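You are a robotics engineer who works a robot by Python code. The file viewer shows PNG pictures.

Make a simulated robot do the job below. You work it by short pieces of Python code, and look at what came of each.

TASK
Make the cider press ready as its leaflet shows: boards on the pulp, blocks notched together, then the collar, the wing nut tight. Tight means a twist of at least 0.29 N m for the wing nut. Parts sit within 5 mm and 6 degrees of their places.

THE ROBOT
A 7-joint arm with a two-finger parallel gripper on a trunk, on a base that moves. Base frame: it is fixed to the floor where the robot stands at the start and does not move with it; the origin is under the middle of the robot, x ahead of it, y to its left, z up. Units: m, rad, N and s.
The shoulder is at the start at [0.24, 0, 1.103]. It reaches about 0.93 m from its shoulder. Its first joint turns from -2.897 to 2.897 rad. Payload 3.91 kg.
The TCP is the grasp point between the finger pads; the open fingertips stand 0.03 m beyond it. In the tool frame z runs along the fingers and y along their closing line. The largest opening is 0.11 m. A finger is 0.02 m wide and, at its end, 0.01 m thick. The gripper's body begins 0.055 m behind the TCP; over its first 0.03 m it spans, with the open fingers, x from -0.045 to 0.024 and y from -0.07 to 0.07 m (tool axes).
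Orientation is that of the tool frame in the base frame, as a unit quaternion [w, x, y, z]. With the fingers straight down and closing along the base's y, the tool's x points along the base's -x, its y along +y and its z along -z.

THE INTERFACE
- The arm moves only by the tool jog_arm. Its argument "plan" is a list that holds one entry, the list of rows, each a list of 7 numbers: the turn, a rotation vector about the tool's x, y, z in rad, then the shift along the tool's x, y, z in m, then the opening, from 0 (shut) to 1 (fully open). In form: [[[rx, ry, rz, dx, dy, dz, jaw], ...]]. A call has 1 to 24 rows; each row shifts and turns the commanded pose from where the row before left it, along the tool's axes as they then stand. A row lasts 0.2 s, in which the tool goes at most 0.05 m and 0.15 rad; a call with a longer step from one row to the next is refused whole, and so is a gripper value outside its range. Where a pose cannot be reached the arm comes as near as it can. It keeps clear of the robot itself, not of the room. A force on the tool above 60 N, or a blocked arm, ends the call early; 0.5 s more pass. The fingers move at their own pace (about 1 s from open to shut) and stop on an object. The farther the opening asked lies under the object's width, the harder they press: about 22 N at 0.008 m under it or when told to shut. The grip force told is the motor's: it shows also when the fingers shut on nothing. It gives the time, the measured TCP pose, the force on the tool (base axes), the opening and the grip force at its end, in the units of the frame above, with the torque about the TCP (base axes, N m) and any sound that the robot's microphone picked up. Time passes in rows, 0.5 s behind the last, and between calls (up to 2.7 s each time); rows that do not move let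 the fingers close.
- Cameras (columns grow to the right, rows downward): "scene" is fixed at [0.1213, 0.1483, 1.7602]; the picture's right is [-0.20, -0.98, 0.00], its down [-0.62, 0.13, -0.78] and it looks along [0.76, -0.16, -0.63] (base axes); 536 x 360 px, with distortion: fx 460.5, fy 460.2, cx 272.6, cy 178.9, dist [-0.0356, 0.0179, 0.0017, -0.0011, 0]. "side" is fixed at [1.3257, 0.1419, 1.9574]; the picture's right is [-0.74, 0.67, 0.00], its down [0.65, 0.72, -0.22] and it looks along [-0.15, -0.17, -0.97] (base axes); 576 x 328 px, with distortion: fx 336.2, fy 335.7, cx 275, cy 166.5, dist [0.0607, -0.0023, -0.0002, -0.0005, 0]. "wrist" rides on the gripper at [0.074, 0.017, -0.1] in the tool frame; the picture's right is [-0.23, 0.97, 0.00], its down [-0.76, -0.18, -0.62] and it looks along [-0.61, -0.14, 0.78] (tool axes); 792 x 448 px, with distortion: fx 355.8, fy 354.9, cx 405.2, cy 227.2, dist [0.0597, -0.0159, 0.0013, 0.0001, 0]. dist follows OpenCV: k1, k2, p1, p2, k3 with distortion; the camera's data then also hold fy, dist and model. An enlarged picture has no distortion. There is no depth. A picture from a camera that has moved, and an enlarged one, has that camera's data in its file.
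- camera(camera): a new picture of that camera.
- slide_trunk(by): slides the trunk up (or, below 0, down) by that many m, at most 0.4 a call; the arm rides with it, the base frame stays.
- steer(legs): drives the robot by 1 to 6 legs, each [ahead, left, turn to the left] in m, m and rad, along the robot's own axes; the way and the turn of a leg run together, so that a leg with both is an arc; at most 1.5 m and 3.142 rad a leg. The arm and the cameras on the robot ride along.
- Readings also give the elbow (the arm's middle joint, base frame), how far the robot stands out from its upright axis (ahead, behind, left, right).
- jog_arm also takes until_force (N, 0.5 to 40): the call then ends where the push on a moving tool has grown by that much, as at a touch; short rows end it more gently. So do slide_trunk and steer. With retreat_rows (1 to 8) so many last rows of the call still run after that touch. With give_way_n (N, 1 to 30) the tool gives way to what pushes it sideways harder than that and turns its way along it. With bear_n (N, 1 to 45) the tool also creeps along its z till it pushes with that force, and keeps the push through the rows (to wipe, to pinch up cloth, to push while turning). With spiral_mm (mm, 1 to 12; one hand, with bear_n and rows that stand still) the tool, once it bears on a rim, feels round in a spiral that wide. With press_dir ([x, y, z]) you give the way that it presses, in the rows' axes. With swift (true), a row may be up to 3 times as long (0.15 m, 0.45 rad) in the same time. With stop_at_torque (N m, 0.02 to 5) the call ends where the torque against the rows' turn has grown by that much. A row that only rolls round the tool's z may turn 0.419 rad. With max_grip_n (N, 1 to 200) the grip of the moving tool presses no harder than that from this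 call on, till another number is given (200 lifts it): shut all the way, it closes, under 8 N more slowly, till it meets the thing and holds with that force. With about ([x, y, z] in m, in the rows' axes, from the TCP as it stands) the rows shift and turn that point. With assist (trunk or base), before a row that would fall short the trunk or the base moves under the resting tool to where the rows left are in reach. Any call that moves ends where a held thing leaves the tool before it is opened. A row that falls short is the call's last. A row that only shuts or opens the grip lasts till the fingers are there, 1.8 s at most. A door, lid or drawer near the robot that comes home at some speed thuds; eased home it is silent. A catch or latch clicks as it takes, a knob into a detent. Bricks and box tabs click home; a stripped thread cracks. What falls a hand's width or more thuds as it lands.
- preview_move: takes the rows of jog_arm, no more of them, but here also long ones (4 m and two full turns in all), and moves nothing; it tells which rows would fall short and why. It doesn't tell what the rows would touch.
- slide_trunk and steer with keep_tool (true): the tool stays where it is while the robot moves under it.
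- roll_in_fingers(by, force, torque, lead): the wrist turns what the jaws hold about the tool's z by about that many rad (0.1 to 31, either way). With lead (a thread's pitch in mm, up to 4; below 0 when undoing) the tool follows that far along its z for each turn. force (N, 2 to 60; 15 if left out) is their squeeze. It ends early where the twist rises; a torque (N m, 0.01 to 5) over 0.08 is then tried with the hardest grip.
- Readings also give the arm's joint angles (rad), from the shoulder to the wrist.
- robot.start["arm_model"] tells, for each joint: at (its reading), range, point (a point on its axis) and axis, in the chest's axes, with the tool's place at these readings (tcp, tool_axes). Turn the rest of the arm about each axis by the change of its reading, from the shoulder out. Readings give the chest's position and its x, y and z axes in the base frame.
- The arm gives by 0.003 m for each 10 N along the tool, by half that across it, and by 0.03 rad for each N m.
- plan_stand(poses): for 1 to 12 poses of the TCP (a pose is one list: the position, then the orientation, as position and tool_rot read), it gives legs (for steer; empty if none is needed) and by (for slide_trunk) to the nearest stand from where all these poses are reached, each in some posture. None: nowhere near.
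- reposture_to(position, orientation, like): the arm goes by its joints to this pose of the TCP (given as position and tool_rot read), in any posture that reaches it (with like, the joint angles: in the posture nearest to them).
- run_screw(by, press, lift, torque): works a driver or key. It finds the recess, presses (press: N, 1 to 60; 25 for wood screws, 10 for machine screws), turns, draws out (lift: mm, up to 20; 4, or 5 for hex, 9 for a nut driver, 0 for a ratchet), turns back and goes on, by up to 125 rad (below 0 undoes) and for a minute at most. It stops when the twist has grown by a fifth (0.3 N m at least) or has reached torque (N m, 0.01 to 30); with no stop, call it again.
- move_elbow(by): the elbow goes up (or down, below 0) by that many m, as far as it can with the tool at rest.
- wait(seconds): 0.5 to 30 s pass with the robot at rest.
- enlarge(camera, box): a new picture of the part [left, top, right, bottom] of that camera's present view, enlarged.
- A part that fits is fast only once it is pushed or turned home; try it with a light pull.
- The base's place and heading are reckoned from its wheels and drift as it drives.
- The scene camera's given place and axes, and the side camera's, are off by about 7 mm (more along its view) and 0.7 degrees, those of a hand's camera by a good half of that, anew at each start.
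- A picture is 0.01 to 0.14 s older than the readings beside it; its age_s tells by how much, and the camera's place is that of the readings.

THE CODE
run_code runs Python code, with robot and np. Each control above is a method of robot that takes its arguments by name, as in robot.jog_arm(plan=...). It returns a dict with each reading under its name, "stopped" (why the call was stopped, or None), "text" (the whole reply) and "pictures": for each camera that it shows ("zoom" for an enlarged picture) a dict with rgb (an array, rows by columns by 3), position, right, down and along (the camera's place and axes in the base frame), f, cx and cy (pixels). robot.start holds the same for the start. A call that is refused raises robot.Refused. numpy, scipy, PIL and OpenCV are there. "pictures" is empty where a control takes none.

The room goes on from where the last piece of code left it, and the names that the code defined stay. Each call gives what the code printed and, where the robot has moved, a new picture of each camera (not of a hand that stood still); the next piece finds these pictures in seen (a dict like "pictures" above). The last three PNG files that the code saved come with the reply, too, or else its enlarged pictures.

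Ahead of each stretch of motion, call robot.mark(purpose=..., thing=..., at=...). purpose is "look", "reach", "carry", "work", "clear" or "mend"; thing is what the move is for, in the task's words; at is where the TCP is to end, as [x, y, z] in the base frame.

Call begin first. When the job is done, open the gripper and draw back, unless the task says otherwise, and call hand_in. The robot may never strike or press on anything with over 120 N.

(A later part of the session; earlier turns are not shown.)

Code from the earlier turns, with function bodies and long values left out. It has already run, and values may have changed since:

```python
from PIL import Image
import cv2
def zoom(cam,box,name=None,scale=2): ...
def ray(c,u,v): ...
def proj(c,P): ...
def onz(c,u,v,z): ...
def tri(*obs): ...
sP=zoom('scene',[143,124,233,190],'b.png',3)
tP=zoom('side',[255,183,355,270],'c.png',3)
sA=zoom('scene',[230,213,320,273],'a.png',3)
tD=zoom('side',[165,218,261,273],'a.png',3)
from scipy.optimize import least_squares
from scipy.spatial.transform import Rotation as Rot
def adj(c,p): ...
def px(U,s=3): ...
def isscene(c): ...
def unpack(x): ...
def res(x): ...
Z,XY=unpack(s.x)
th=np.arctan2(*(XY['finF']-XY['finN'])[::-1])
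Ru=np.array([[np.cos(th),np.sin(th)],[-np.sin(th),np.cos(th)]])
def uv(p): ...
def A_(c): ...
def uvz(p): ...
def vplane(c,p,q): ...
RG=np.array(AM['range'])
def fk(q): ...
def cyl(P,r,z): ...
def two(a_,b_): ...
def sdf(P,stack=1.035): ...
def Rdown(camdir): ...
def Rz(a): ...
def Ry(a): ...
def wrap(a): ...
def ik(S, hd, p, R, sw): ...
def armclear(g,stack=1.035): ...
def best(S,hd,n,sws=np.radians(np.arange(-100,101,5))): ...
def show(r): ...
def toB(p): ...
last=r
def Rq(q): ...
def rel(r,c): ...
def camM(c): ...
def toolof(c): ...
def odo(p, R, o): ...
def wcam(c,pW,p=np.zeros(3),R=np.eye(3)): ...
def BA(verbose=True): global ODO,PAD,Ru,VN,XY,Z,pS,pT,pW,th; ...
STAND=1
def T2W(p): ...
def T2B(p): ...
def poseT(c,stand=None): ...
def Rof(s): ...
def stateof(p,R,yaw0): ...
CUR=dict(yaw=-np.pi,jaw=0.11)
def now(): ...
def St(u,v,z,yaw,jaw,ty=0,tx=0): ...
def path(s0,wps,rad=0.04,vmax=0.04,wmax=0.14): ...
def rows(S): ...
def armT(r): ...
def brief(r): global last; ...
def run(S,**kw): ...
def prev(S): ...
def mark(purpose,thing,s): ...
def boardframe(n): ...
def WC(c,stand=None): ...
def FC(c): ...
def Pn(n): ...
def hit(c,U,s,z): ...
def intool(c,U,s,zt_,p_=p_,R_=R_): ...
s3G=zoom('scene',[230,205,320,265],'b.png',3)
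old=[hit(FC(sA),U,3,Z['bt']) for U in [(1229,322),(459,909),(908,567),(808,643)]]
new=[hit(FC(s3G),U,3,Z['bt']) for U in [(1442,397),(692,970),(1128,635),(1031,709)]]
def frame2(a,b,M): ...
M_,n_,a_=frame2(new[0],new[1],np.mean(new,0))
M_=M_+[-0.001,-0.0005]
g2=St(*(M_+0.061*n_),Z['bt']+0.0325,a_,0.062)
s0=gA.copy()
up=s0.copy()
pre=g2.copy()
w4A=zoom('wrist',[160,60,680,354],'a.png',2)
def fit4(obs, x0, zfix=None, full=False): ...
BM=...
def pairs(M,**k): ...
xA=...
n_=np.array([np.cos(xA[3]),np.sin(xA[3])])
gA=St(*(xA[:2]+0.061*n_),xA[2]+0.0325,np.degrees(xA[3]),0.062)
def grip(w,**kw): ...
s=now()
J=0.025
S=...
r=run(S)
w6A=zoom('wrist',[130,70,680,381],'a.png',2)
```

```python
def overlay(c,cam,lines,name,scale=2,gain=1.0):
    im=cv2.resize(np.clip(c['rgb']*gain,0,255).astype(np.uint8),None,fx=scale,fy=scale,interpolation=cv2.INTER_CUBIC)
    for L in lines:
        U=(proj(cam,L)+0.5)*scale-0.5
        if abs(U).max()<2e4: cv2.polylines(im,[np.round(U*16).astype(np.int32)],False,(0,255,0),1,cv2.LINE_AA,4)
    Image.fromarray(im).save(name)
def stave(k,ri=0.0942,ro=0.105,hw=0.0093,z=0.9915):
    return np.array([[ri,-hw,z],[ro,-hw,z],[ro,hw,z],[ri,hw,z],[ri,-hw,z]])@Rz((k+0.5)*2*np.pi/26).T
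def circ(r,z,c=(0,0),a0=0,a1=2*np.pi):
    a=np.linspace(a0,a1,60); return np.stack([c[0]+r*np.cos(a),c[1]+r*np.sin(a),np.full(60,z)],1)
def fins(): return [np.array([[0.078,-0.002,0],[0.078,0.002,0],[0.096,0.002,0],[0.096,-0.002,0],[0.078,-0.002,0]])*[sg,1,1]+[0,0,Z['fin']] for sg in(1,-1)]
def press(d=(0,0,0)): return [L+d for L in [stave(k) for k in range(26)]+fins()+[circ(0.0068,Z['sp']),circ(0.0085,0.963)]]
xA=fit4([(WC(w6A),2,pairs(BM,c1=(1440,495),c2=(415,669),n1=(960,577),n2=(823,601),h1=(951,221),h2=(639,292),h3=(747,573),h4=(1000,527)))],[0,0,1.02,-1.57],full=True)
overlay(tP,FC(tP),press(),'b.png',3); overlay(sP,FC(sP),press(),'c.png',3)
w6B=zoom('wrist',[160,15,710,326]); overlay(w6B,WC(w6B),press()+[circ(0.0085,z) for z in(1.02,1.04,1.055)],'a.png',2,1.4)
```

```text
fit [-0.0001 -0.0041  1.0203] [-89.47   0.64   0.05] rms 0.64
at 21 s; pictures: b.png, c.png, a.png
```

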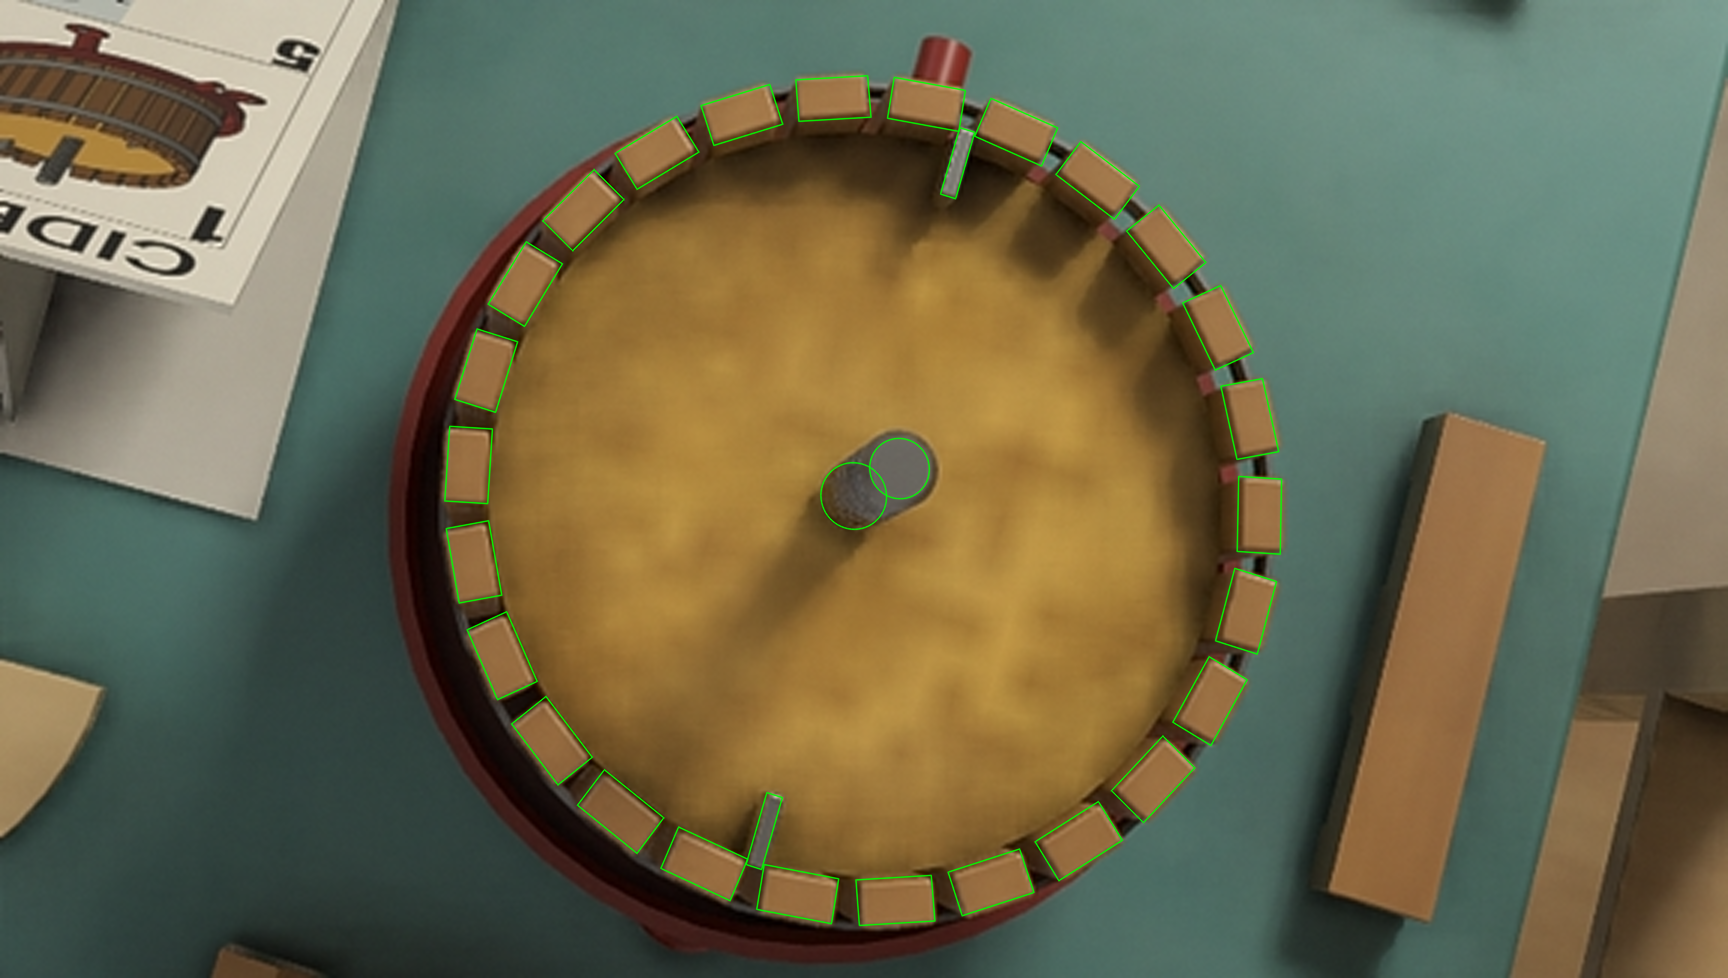

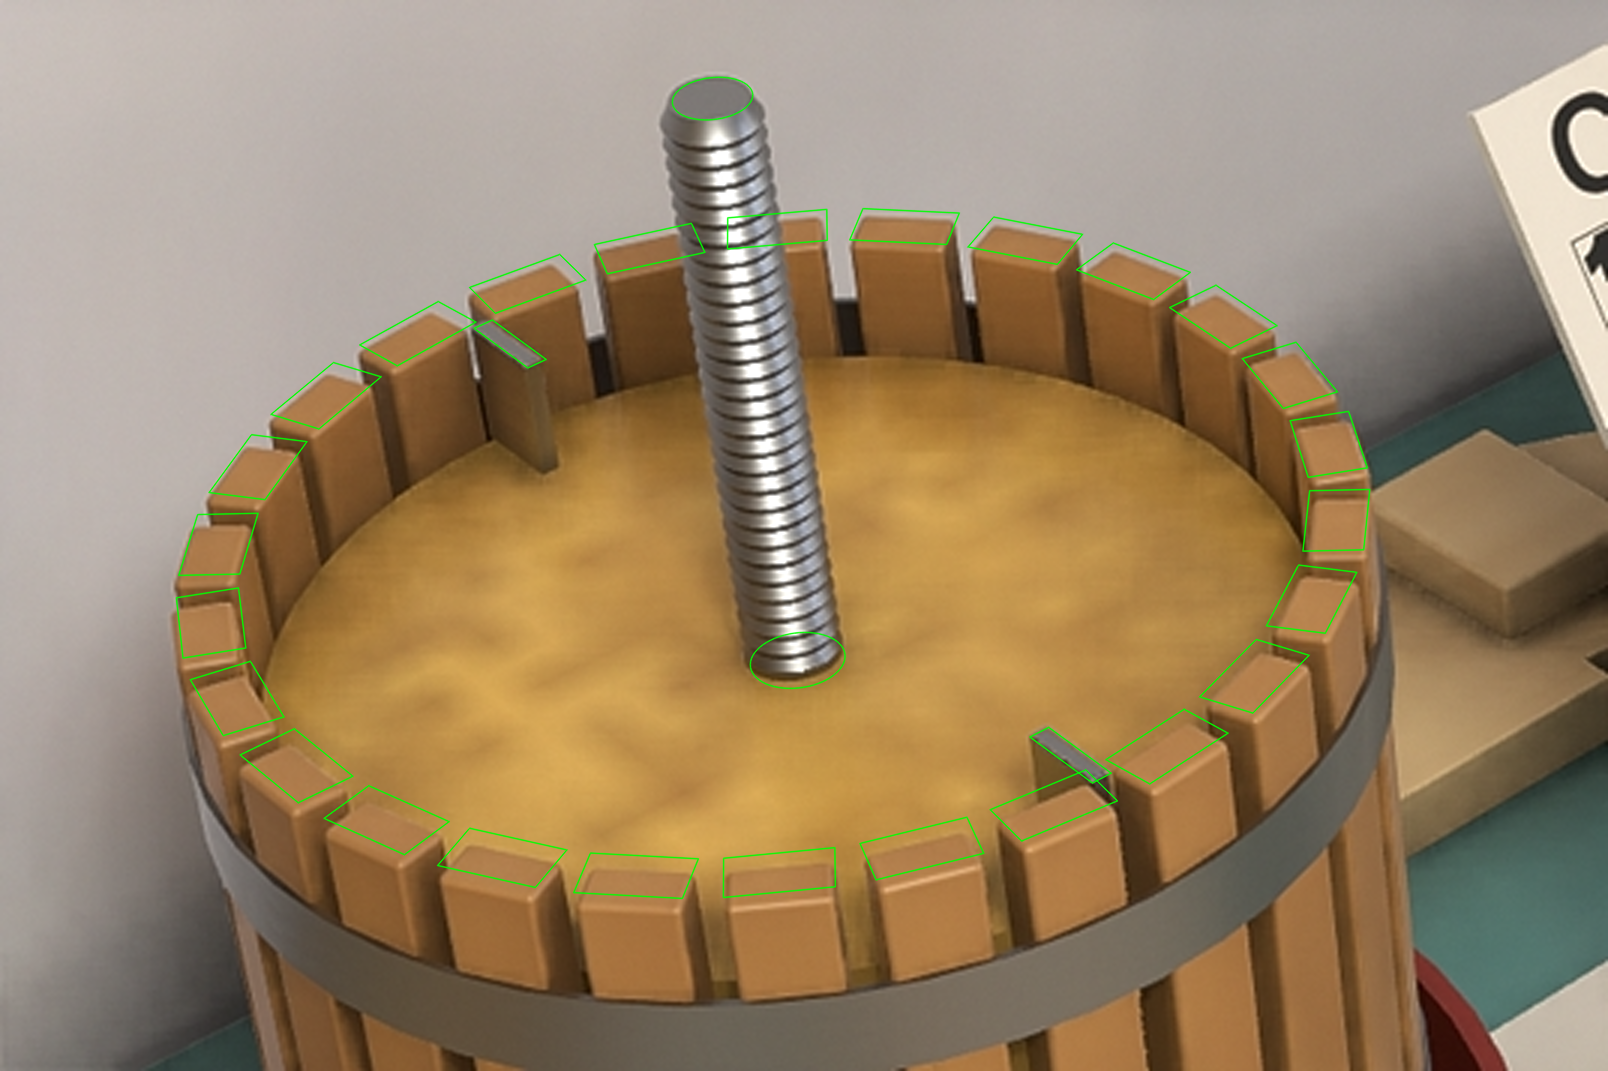

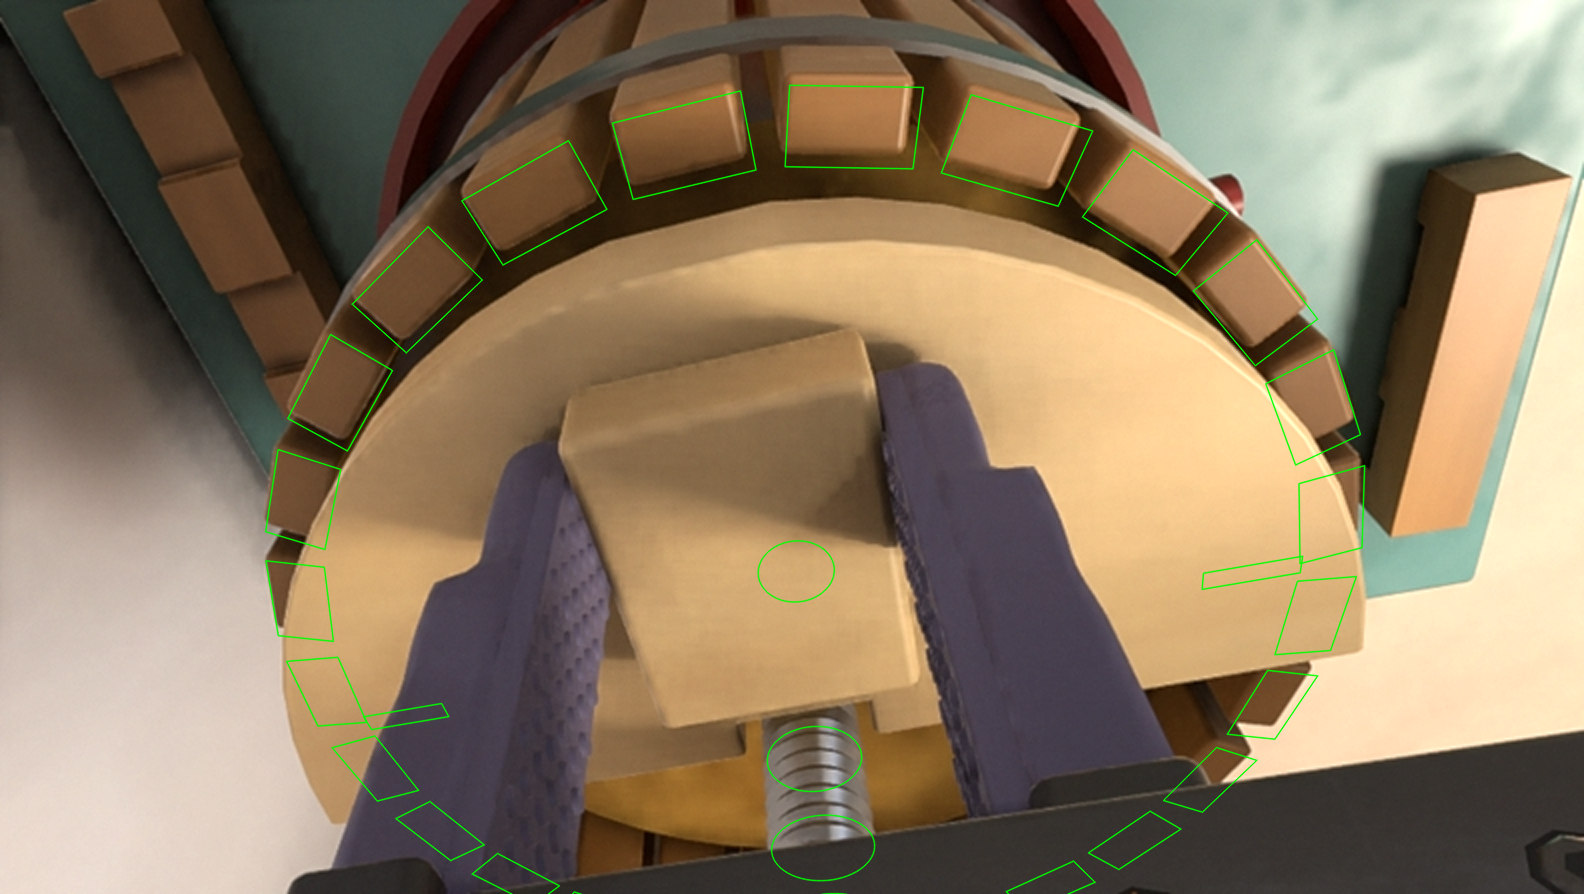

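```python
def sc(k,r=0.1003): a=(k+0.5)*2*np.pi/26; return (r*np.cos(a),r*np.sin(a),0)
xf=fit4([(FC(sP),3,[(sc(k),U) for k,U in {0:(412,343),25:(523,292),1:(319,405),2:(252,484),6:(294,778),7:(386,834),8:(503,871),9:(637,889),10:(780,886),11:(922,862),12:(1055,819),13:(1169,758),14:(1257,690),21:(1134,280),22:(1026,247),23:(904,233)}.items()])],[0,0,0.989,0],zfix=0.9892)
for k in range(26): print(k,(proj(FC(sP),np.array(sc(k))+[0,0,0.9892])[0]*3+1).round(),end=' ')
print()
ob=[(WC(w6B),2,[(sc(k),U) for k,U in {19:(847,114),20:(682,133),21:(533,192),22:(414,280),23:(336,384),18:(1010,138),17:(1149,201),16:(1249,289)}.items()])]
xb=fit4(ob,[0,0,0.989,0]); xb2=fit4(ob,[0,0,0.989,0],zfix=0.9892)
```

```text
fit [-0.0045 -0.0021  0.9892] [-3.] rms 9.3
0 [417. 342.] 1 [325. 404.] 2 [256. 476.] 3 [216. 554.] 4 [209. 633.] 5 [235. 710.] 6 [295. 777.] 7 [385. 832.] 8 [502. 870.] 9 [637. 888.] 10 [781. 885.] 11 [924. 861.] 12 [1057.  817.] 13 [1171.  758.] 14 [1259.  687.] 15 [1316.  609.] 16 [1341.  530.] 17 [1333.  453.] 18 [1294.  384.] 19 [1227.  325.] 20 [1136.  279.] 21 [1028.  248.] 22 [906. 234.] 23 [778. 237.] 24 [650. 256.] 25 [527. 292.] 
fit [ 0.0001 -0.0004  0.9884] [-13.7] rms 0.47
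fit [ 0.0002 -0.0006  0.9892] [-13.71] rms 0.73
at 21 s; pictures: none, as the robot has not moved
```

```python
s=now(); g=s+[0.0002,-0.0005,-0.044,np.radians(-0.35),0,0,0]; g[4:6]=0
def lin(a,b,n): return np.array([a+(b-a)*t for t in np.linspace(0,1,n+1)])
m=g.copy(); m[2]=s[2]-0.008; m2=g.copy(); m2[2]=s[2]-0.034
S=np.vstack([lin(s,m,2),lin(m,m2,6)[1:],lin(m2,g,5)[1:]])
r=run(S,until_force=5)
w7=zoom('wrist',[130,70,680,381],'a.png',2)
t7=zoom('side',[255,183,355,270],'c.png',3)
```

```text
t 23.8 T [-0.0004 -0.0661  1.0143] [-90.36   0.    -0.06] F [-0.5  0.4 -2. ] M [-0.03  0.01  0.04] grip 0.0396 22.4 | q [-0.883, 1.717, 1.559, 1.635, 1.426, 1.576, 0.838] sw 84 S [-0.54  -0.107  1.163] stop stopped in row 13: the force on the tool changed by as much as was asked; the commanded pose now lies on the row's line, as far along as the tool got ["joints allow a turn about the tool's z of: [2.094, -4.014]", "stopped in row 13: the force on the tool changed by as much as was asked; the commanded pose now lies on the row's line, as far along as the tool got"]
at 24 s; pictures: scene, wrist, side, a.png, c.png
```

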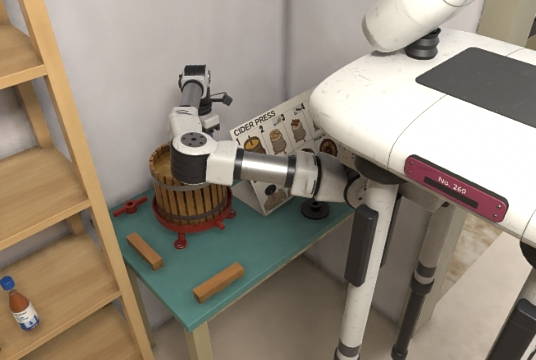

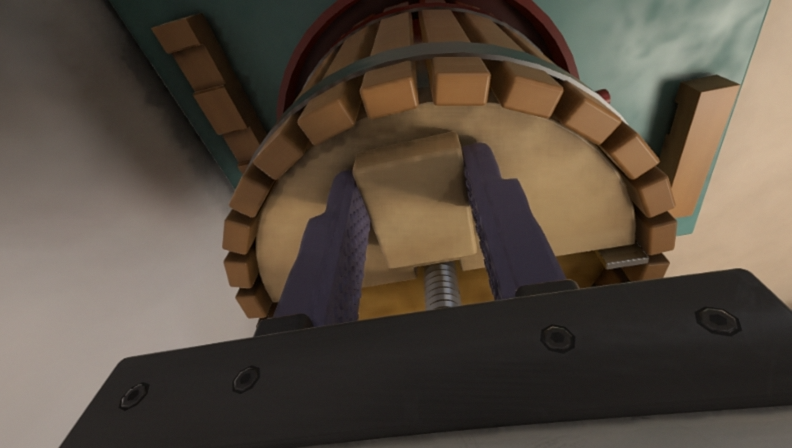

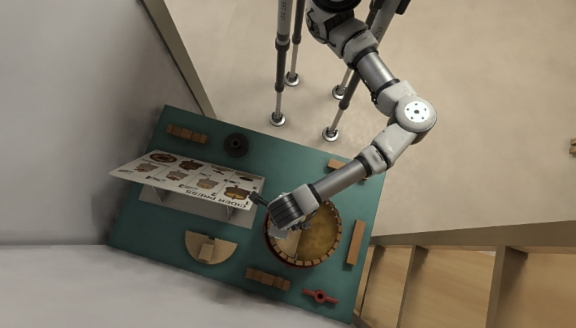

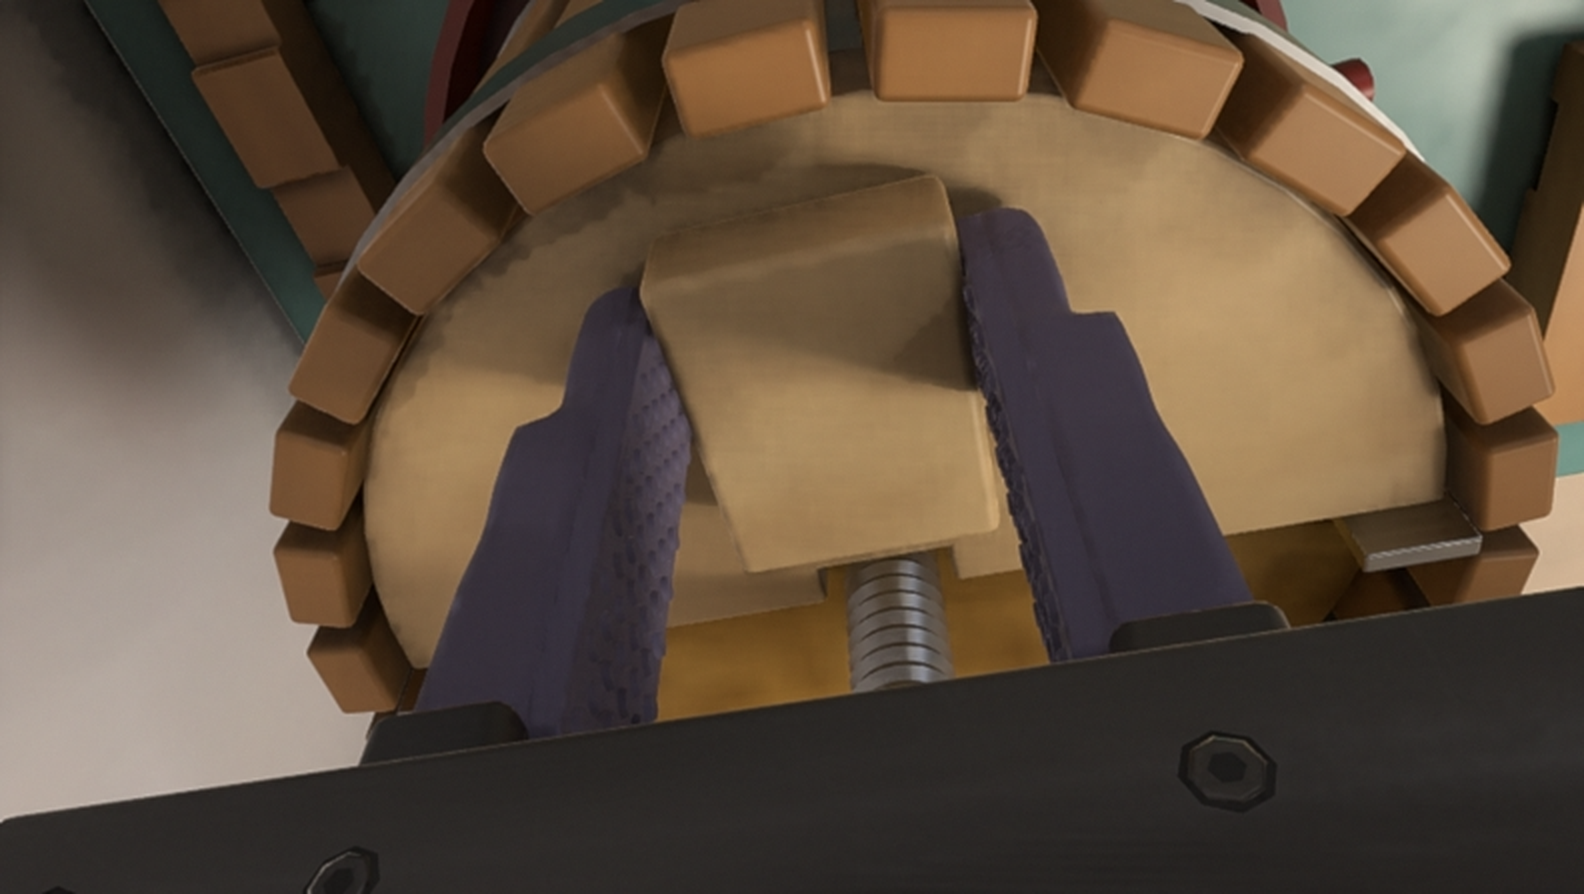

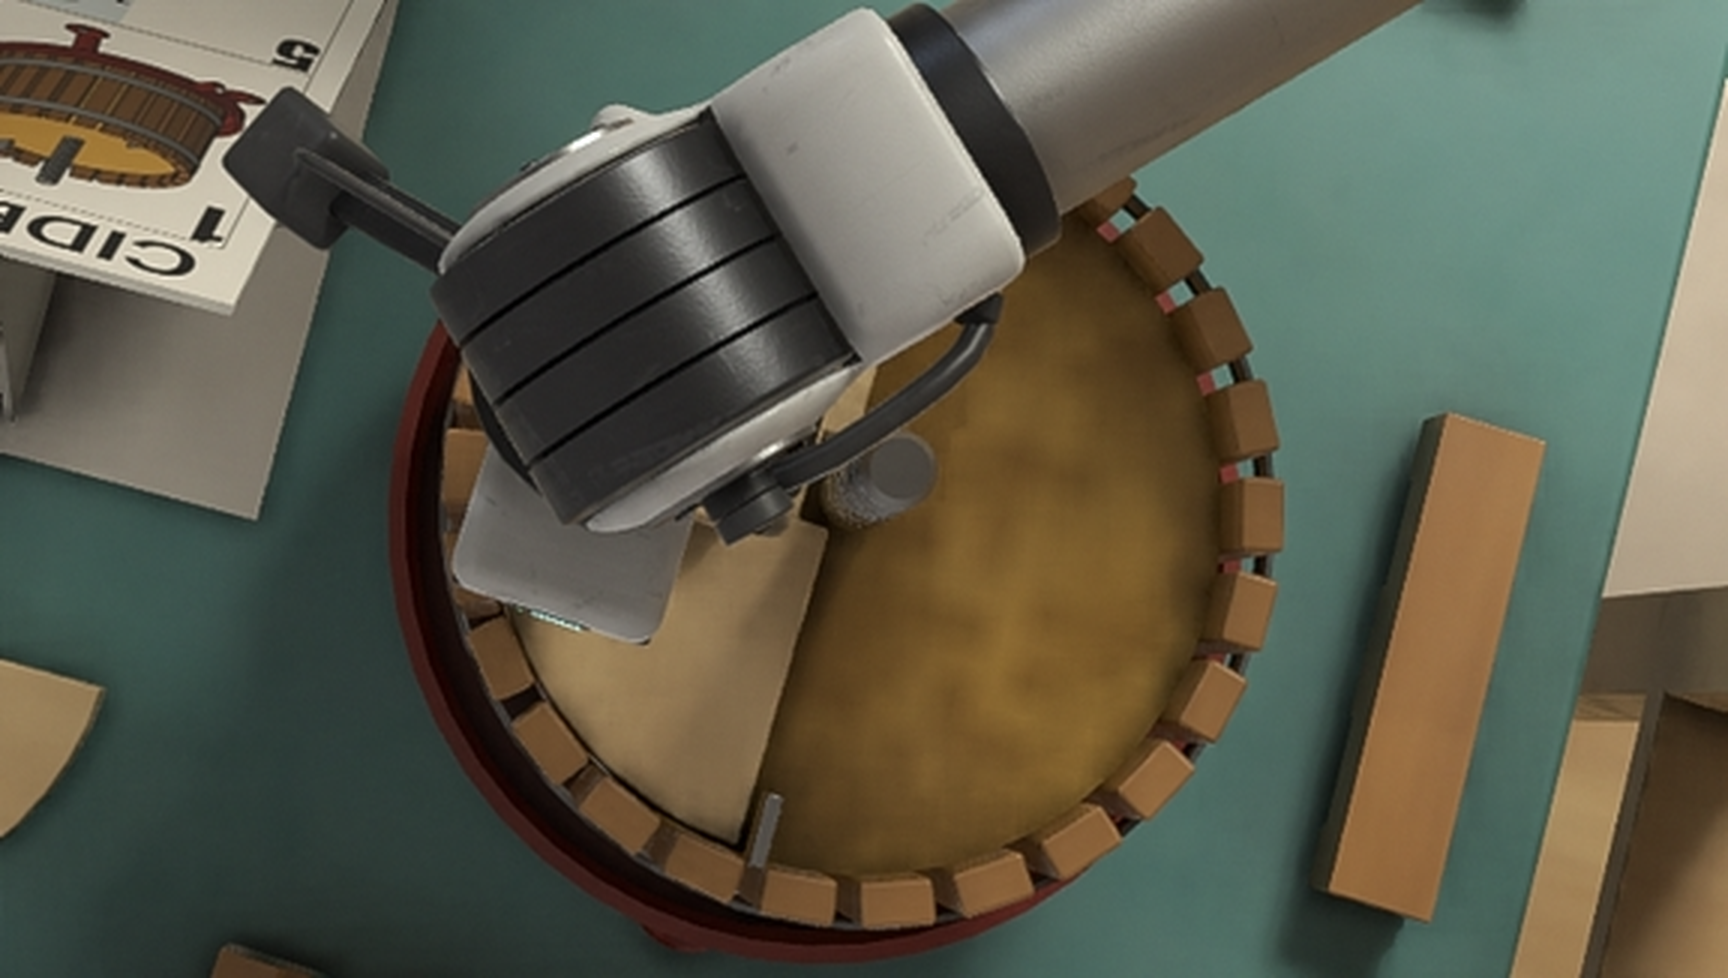

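```python
s=now(); up=s.copy(); up[2]=1.11; up[1]-=0.02; up[6]=0.052
mark('clear','board',up)
r=grip(0.052); s=now(); m=s.copy(); m[2]+=0.035
r=run(path(s,[m,up],rad=0.02)); w8=CUR['cam']
w8A=zoom('wrist',[160,15,710,326],'a.png',2)
def armclear(g,stack=1.035):
    fa=(g['Ef']-g['W'])/0.36; ds=np.array([0,0.04,0.06,0.09,0.12,0.15,0.18,0.21,0.24,0.28,0.32,0.36]); rr=np.array([0.048,0.048,0.048,0.033,0.03,0.03,0.03,0.04,0.048,0.052,0.055,0.055])
    t=np.linspace(0,1,7)[:,None]
    P=np.vstack([g['S']+t*(g['Eu']-g['S']),g['W']+ds[:,None]*fa,g['E'][None]]); r=np.r_[np.full(7,0.055),rr,0.06]
    d=sdf(P,stack); d.pop('wall'); k=min(d,key=lambda k:(d[k]-r).min()); return (d[k]-r).min(),k
poses=dict(B=([0.175,-0.279,0.791],np.pi,0.9),plB=([0,0.06,1.014],0,0.9),L2=([0.186,-0.093,0.789],0,0.997),L1=([-0.21,-0.457,0.789],0,1),L1up=([-0.21,-0.40,1.0],0,1),U1=([-0.264,0.13,0.786],0,1.012),U1up=([-0.22,0.14,0.96],0,1.012),U2=([-0.04,0.197,0.786],0,1.032),U2up=([-0.04,0.197,1.1],0,1.032),col=([-0.232,-0.312,0.782],0,1.035),colup=([-0.19,-0.32,0.96],0,1.035),nut=([0.185,0.127,0.78],0,1.035),nutup=([0.16,0.12,1.15],0,1.035),top=([0,0,1.14],0,1.035))
def table(S,hd):
    print('shoulder',S,'heading',np.degrees(hd))
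    for n,(p,cd,st) in poses.items():
        o=[]
        for sw in range(30,111,10):
            k=ik(S,hd,np.array(p),Rdown(cd),np.radians(sw))
            if k is None: o.append('far'); continue
            q,g=k; bad=[i+1 for i in range(6) if not RG[i,0]+0.02<q[i]<RG[i,1]-0.02]
            o.append('J'+''.join(map(str,bad)) if bad else 'leg' if q[0]<-1.8 else '%d%s'%(1000*armclear(g,st)[0],armclear(g,st)[1][:2]))
        print('%6s'%n,' '.join('%6s'%x for x in o))
table(np.array([-0.39,-0.10,1.163]),np.radians(26)); table(np.array([-0.39,-0.07,1.163]),np.radians(26)); table(np.array([-0.36,-0.11,1.163]),np.radians(30))
```

```text
t 24.6 T [-0.002  -0.0661  1.0144] [-90.35  -0.15  -0.14] F [-0.2 -0.3 -0.9] M [ 0.02 -0.03 -0.02] grip 0.0518 0.1 | q [-0.881, 1.716, 1.56, 1.635, 1.424, 1.576, 0.836] sw 84 S [-0.54  -0.107  1.163] stop None ['mean force: [-0.44, 0.19, -0.82]', "joints allow a turn about the tool's z of: [2.094, -4.014]"]
t 26.0 T [ 0.0002 -0.0861  1.1103] [-90.3    0.31   0.35] F [0.5 1.  0. ] M [ 0.    0.   -0.05] grip 0.0518 0.1 | q [-0.836, 1.836, 1.443, 1.562, 1.306, 1.689, 0.833] sw 84 S [-0.54  -0.107  1.163] stop None ["joints allow a turn about the tool's z of: [2.094, -3.84]"]
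shoulder [-0.39  -0.1    1.163] heading 26.0
     B     J3   90le   66sp   33sp    0sp  -31sp  -42sp  -40sp  -48ba
   plB     J2     J2     J2   96sp   92sh   85sh   80sh   77sh   74sh
    L2     J3   22ba   17ba    4sp   -1sp    1sp   -7ba  -24st  -52st
    L1     J3  133rw  133rw  107le   76le   40le    0le  -26le  -48ba
  L1up     J2     J2     J2  190rw  164sp  108sp   55sp   18sp   13st
    U1     J3  139ba  139ba  139ba  139ba  139ba    leg    leg    leg
  U1up     J2     J2     J2  144sh  144sh  144sh  144sh  144sh  144sh
    U2     J3   13sh   10sh    8sh    8sh    9sh   12sh   14sh   17sh
  U2up     J2     J2     J2     J2   16sh   14sh   11sh    9sh     J6
   col     J3  142le  119le   91st   47st   -2sp  -41st  -82st  -82ba
 colup     J2     J2     J2  192sp  139sp   83sp   25sp  -30sp  -43st
   nut     J3   40ba   39ba   33sh   26sh   26sh   30sh   24ba   14ba
 nutup     J2     J2     J2   59sh   45sh   34sh   26sh   23sh     J6
   top     J2     J2     J2     J2  114sh   98sh   82sh   67sh     J6
shoulder [-0.39  -0.07   1.163] heading 26.0
     B     J3   90le   61sp   29sp   -2sp  -33sp  -45sp  -46sp  -46ba
   plB     J2     J2     J2   82sh   74sh   68sh   63sh   58sh   55sh
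    L2     J3   22ba   17ba   12ba    7ba    2ba   -6ba  -24st  -52st
    L1     J3  133rw  133rw  109le   78le   42le    2le  -22le  -49ba
  L1up     J2     J2     J2  190rw  161sp  106sp   54sp   17sp   15st
    U1     J3  139ba  139ba  139ba  139ba  139ba    leg    leg    leg
  U1up    J24    J24    J24     J4     J4     J4     J4     J4     J4
    U2     J3    9sh    5sh    4sh    3sh    4sh    7sh   10sh   13sh
  U2up     J2     J2     J2     J2   12sh    9sh    6sh    4sh     J6
   col     J3  143le  124le   94st   49st    0sp  -39st  -81st  -89ba
 colup     J2     J2     J2  189sp  136sp   80sp   25sp  -31sp  -41st
   nut     J3   40sh   22sh   11sh    3sh    3sh    8sh   15sh   25sh
 nutup     J2     J2     J2   40sh   25sh   13sh    5sh    2sh     J6
   top     J2     J2     J2     J2   95sh   77sh   60sh   45sh     J6
shoulder [-0.36  -0.11   1.163] heading 29.999999999999996
     B     J3   95le   73sp   39sp    5sp  -27sp  -41sp  -51sp  -55ba
   plB     J2     J2     J2   96sp   95sh   88sh   83sh   79sh   76sh
    L2     J3   25ba   19ba   14ba    8ba    3ba   -6ba  -26st  -56st
    L1     J3  133rw  130le   99le   68le   32le   -7le  -51le  -52ba
  L1up     J2     J2     J2  190rw  159sp  110sp   60sp   27sp    8le
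    U1     J3  139ba  139ba  139ba  139ba    leg    leg    leg    leg
  U1up     J2     J2     J2  144sh  144sh  144sh  144sh  144sh  144sh
    U2     J3   13sh   10sh    9sh   10sh   11sh   14sh   16sh   18sh
  U2up     J2     J2     J2     J2   18sh   15sh   13sh   11sh     J6
   col     J3  136le  109le   81le   53st    2st  -42st  -82st  -99st
 colup    J24    J24    J24     J4     J4     J4     J4     J4     J4
   nut     J3   43ba   32sh   22sh   15sh   15sh   21sh   28sh   19ba
 nutup     J2     J2     J2     J2   40sh   28sh   19sh   15sh     J6
   top     J2     J2     J2     J2  117sh   99sh   83sh   66sh     J6
at 26 s; pictures: scene, wrist, side, a.png
```

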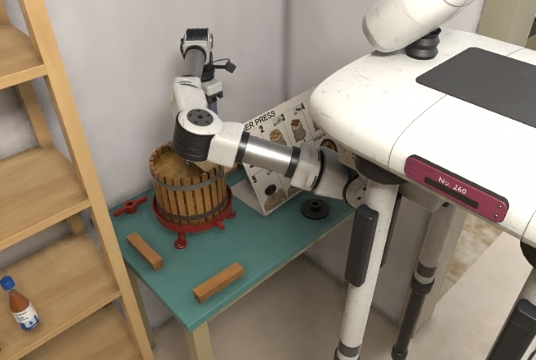

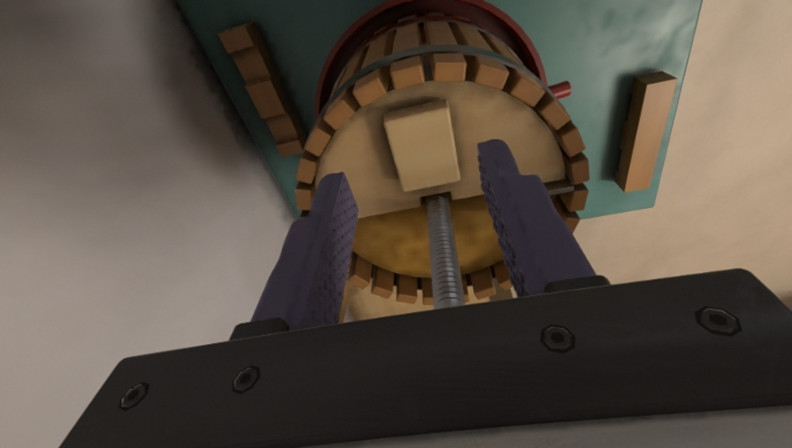

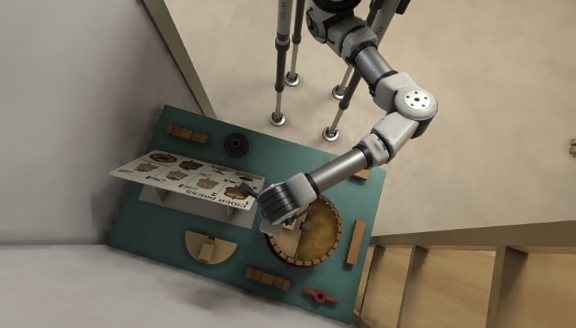

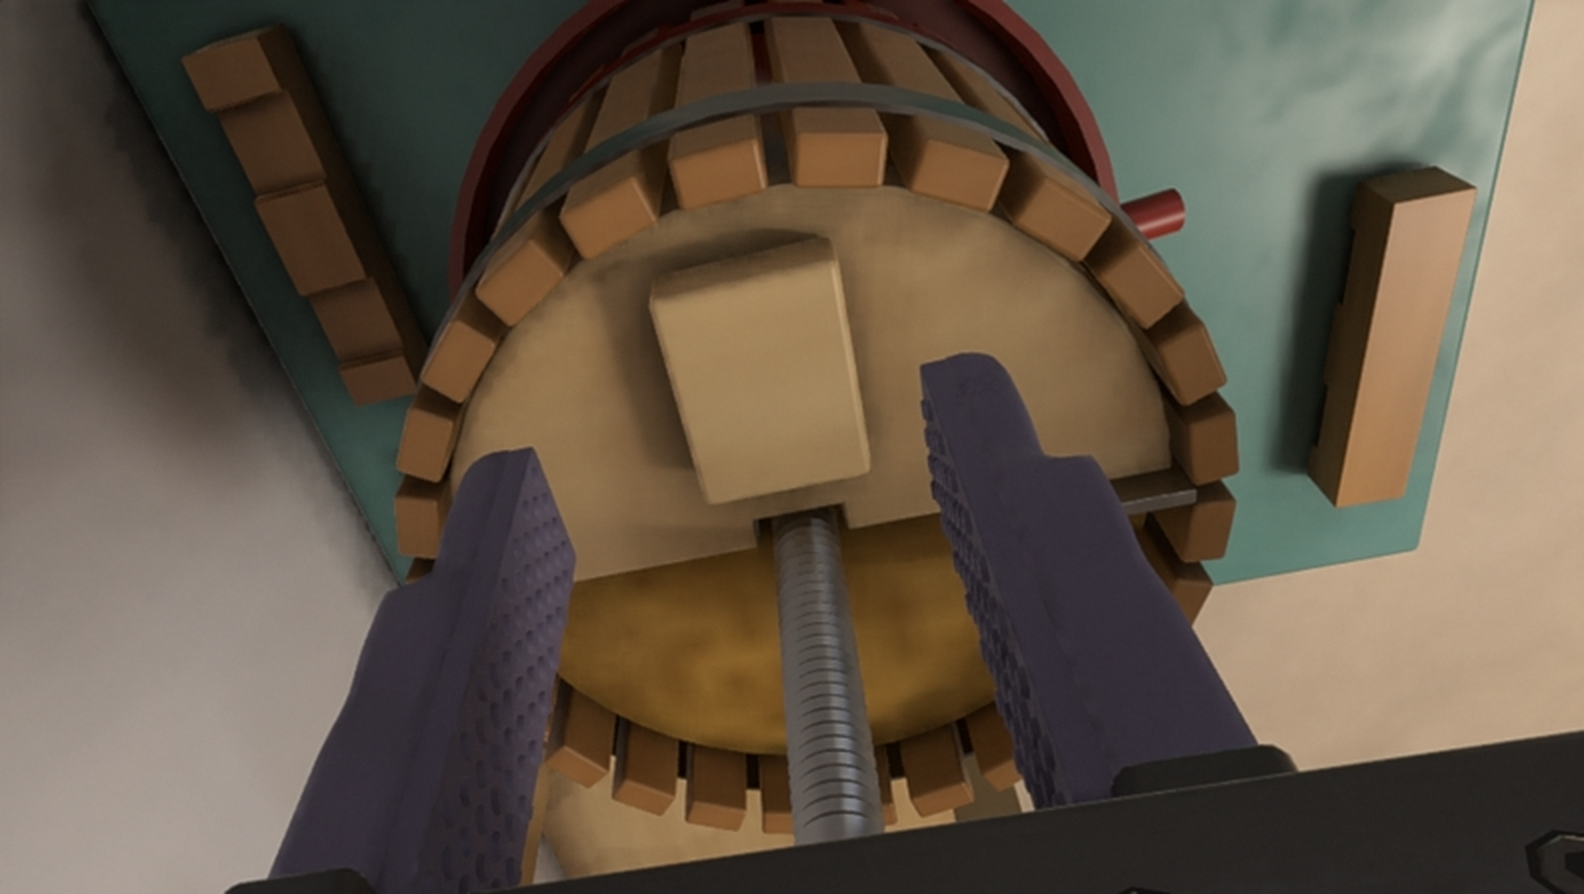

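```python
xA=fit4([(WC(w8A),2,pairs(BM,n1=(848,528),n2=(756,547),m1=(843,503),m2=(753,520),h1=(838,268),h2=(648,302),h3=(709,505),h4=(871,473)))],[0,0,0.98,-1.57])
def headT(r): a=np.array(r['chest axes'])[0]; return np.arctan2(a[1],a[0])+ODO[STAND][2]-th
def legto(Sg,hg):
    h=headT(last); c0=armT(last)['S'][:2]-0.24*np.array([np.cos(h),np.sin(h)]); c1=np.array(Sg)-0.24*np.array([np.cos(hg),np.sin(hg)])
    d=(Rz(-h)@np.r_[c1-c0,0])[:2]; a=hg-h+1e-9; V=np.array([[np.sin(a),-(1-np.cos(a))],[1-np.cos(a),np.sin(a)]])/a
    print(c0,np.degrees(h),c1); return [float(x) for x in np.r_[np.linalg.solve(V,d),a]]
lg=legto([-0.382,-0.105],np.radians(24)); print(lg)
M_,n_,a_=boardframe('B'); gB=St(*(M_+0.052*n_),Z['bt']+0.0325,a_-180,0.062); print(gB)
mark('reach','board',gB)
r=robot.steer(legs=[lg],keep_tool=True); s=brief(r); w9=CUR['cam']; print(r['stands out'],np.degrees(headT(r)))
w9A=zoom('wrist',[160,15,710,326],'a.png',2)
```

```text
fit [ 0.0002 -0.0044  0.9811] [-90.41] rms 0.94
[-0.7797 -0.1105] 0.877121901785912 [-0.6013 -0.2026]
[0.15549487276210863, -0.12928362312957245, 0.40357035635112065]
[ 0.1666 -0.2806  0.7906 -3.0916  0.      0.      0.062 ]
t 30.7 T [-0.004  -0.0877  1.1099] [-90.22   0.07   0.37] F [-0.6  0.2 -0.1] M [-0.05 -0.01  0.02] grip 0.0518 0.0 | q [-0.768, 1.88, 1.299, 2.129, 1.169, 1.625, 0.576] sw 81 S [-0.386 -0.106  1.163] stop None []
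[0.657, 0.34, 0.34, 0.34] 23.854903261771575
at 31 s; pictures: scene, wrist, side, a.png
```

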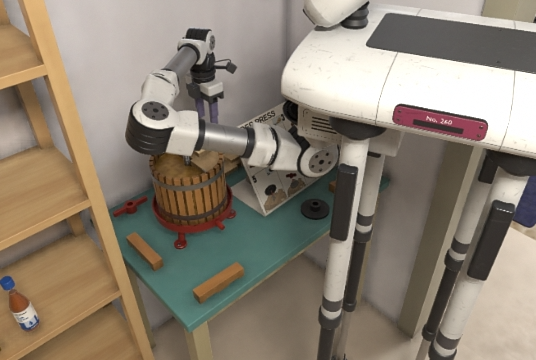

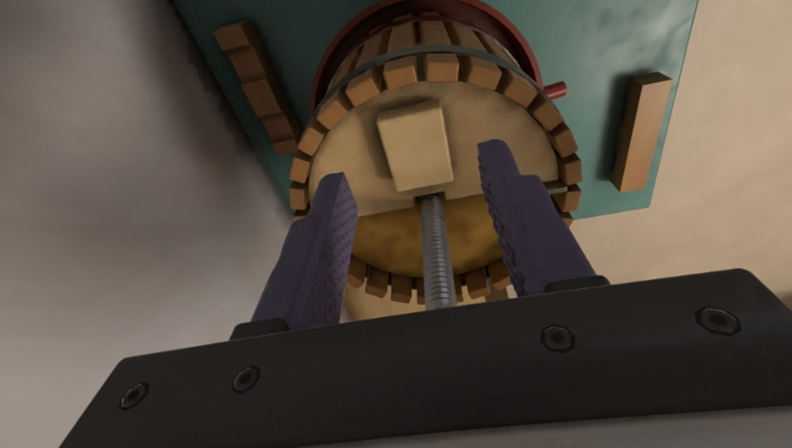

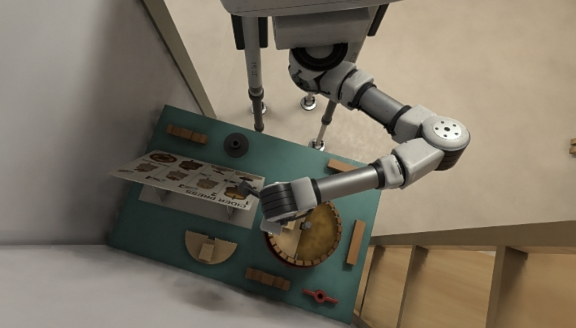

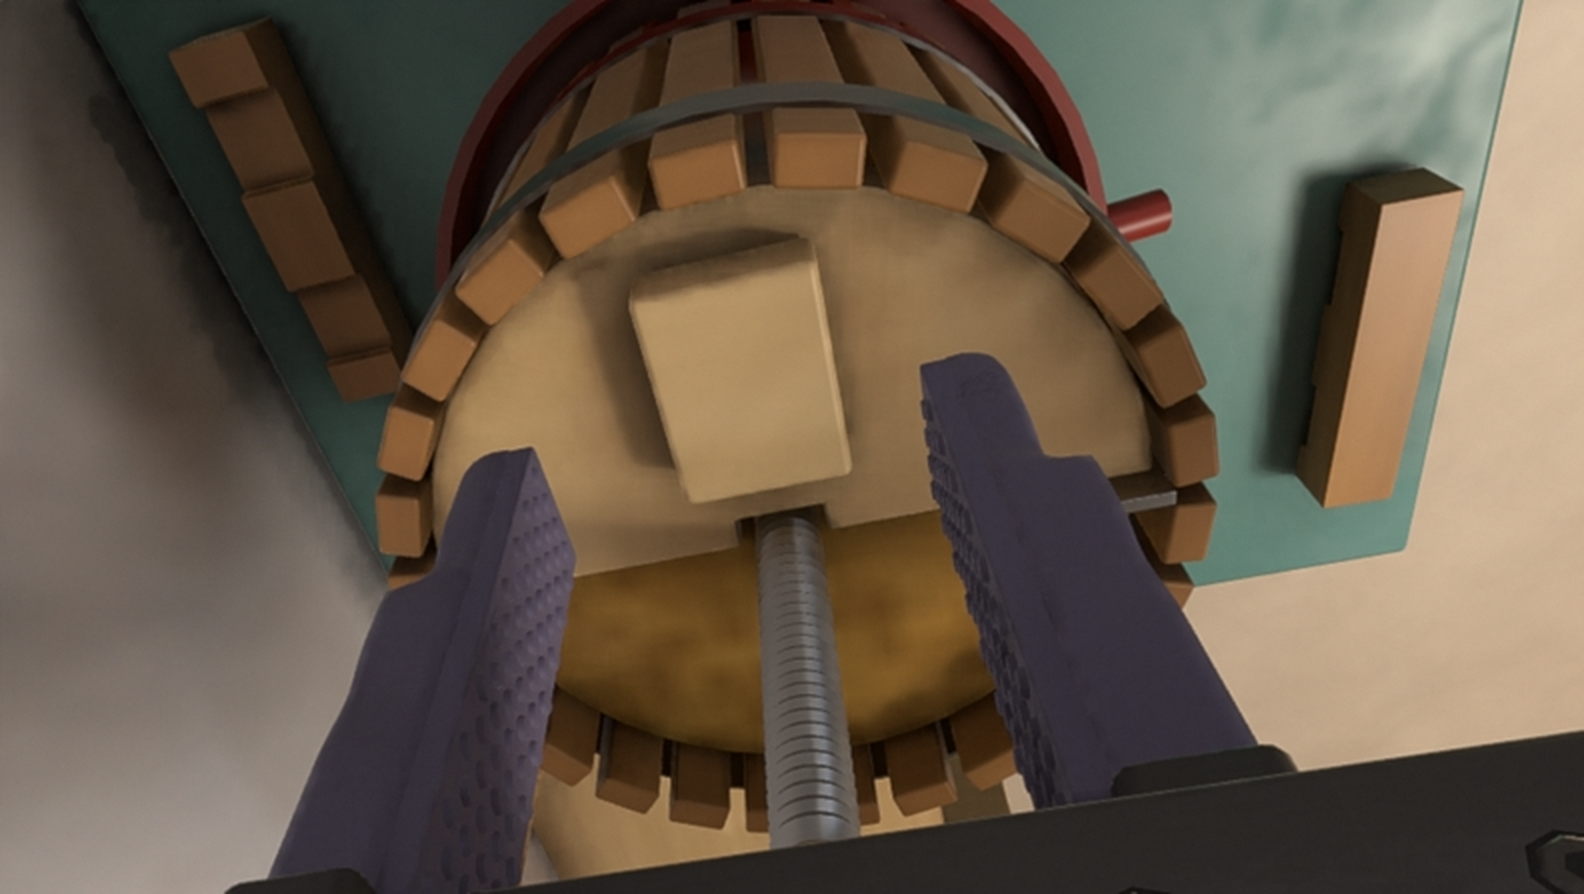

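```python
xA9=fit4([(WC(w9A),2,pairs(BM,n1=(830,529),n2=(738,547),m1=(825,503),m2=(735,521),h1=(817,267),h2=(628,301),h3=(691,504),h4=(852,473)))],[0,0,0.98,-1.57])
pp={n:Pn(n) for n in ['U11','U12','U13','U14','L21','L22','L23','L24']}
e8=fit4([(WC(w8A),2,pairs(pp,U11=(1395,204),U12=(1477,188),U13=(1404,497),U14=(1337,507),L24=(182,62),L21=(250,42),L23=(358,405)))],[0,0,0,0])
e9=fit4([(WC(w9A),2,pairs(pp,U11=(1382,205),U12=(1464,190),U13=(1391,498),U14=(1324,508),L24=(169,53),L21=(238,34),L23=(344,401)))],[0,0,0,0])
def simq(q,Sw,hd,S,sub=4,Wt=np.ones(7)):
    q=np.array(q,float); out=[]; Rh=Rz(hd); ch=Sw-Rh@[0.1,0,0]
    for a,b in zip(S[:-1],S[1:]):
        for t in np.linspace(0,1,sub+1)[1:]:
            s_=a+(b-a)*t; p=Rh.T@(s_[:3]-ch); R=Rh.T@Rof(s_)
            for _ in range(2):
                tp,tR,pts,ax=fk(q); J=np.vstack([np.cross(ax,tp-pts).T,ax.T]); e=np.r_[p-tp,Rot.from_matrix(R@tR.T).as_rotvec()]
                q=q+Wt*(np.linalg.pinv(J*Wt)@e)
        tp,tR,pts,ax=fk(q); f=lambda p:ch+Rh@p
        g=dict(S=f(pts[1]),E=f(pts[3]),Eu=f(pts[1]+0.36*ax[2]),Ef=f(pts[5]-0.36*ax[4]),W=f(pts[5]),q=q.copy())
        n=g['W']-g['S']; n/=np.linalg.norm(n); up=np.array([0,0,1.])-n[2]*n; up/=np.linalg.norm(up); e=g['E']-g['S']; g['sw']=np.degrees(np.arctan2(e@np.cross(up,n),e@up)); out.append(g)
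    return out
S1=np.array([-0.54,-0.107,1.163])
g=simq([-1.787,1.641,1.178,2.007,1.332,1.892,2.869],S1,0.015,path(St(-0.253,0.1965,1.118,-179.3,0),[St(-0.221,-0.067,0.92,-15,0),St(-0.218,-0.097,0.837,2.5,0)],rad=0.08))[-1]; print(g['q'],g['sw'],'real 75')
g=simq([-1.019,1.56,2.112,2.325,1.962,1.189,-1.408],S1,0.015,path(St(-0.233,-0.132,0.791,2,0),[St(-0.233,-0.132,0.85,0,0),St(-0.21,-0.125,1.085,-60,0),St(-0.01,-0.105,1.085,-90,0),St(0,-0.068,1.056,-90,0)]))[-1]; print(g['q'],g['sw'],'real 84')
```

```text
fit [ 0.0004 -0.0069  0.9818] [-90.67] rms 0.89
fit [ 0.0012 -0.0004  0.0001] [0.29] rms 0.97
fit [ 0.0013 -0.0027 -0.0002] [-0.06] rms 0.78
[-1.1937  1.4834  1.924   2.3454  1.8847  1.3843 -1.2254] 86.73439007942014 real 75
[-0.8755  1.7559  1.4994  1.6086  1.3827  1.6338  0.8402] 85.09295801210074 real 84
at 31 s; pictures: none, as the robot has not moved
```

```python
ODO=np.vstack([ODO[:2],ODO[1]+np.r_[Ru.T@[-0.0002,0.0024],np.radians(0.2)]]); STAND=2
s=now(); M_,n_,a_=boardframe('B'); gB=St(*(M_+0.046*n_),Z['bt']+0.0325,a_-180,0.062)
hi=gB.copy(); hi[2]=1.09; hi[3]+=0.3; pre=gB.copy(); pre[2]=0.93
S=path(s,[hi,pre],rad=0.07); pr=prev(S)
def simrep(S,stack=1.0,step=2):
    G=simq(last['joint angles'],armT(last)['S'],headT(last),S); print([(round(float(s_[2]),3),round(g['sw']),round(armclear(g,stack)[0]*1000),armclear(g,stack)[1]) for s_,g in list(zip(S[1:],G))[::-step][::-1]],G[-1]['q'])
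simrep(S)
tD2=zoom('side',[165,218,261,273]); print(np.abs(tD2['rgb'].astype(int)-tD['rgb']).mean())
```

```text
14 rows; every row is in reach
[(1.107, 82, 60, 'shelf'), (1.103, 83, 60, 'shelf'), (1.098, 84, 95, 'shelf'), (1.091, 85, 123, 'spindle'), (1.05, 86, 86, 'spindle'), (0.972, 87, 44, 'spindle'), (0.93, 87, 19, 'spindle')] [-0.0186  1.5725  1.6444  1.502   1.564   1.4974  2.0285]
7.024033955351056
at 31 s; pictures: scene, wrist, side, 094_zoom.png
```

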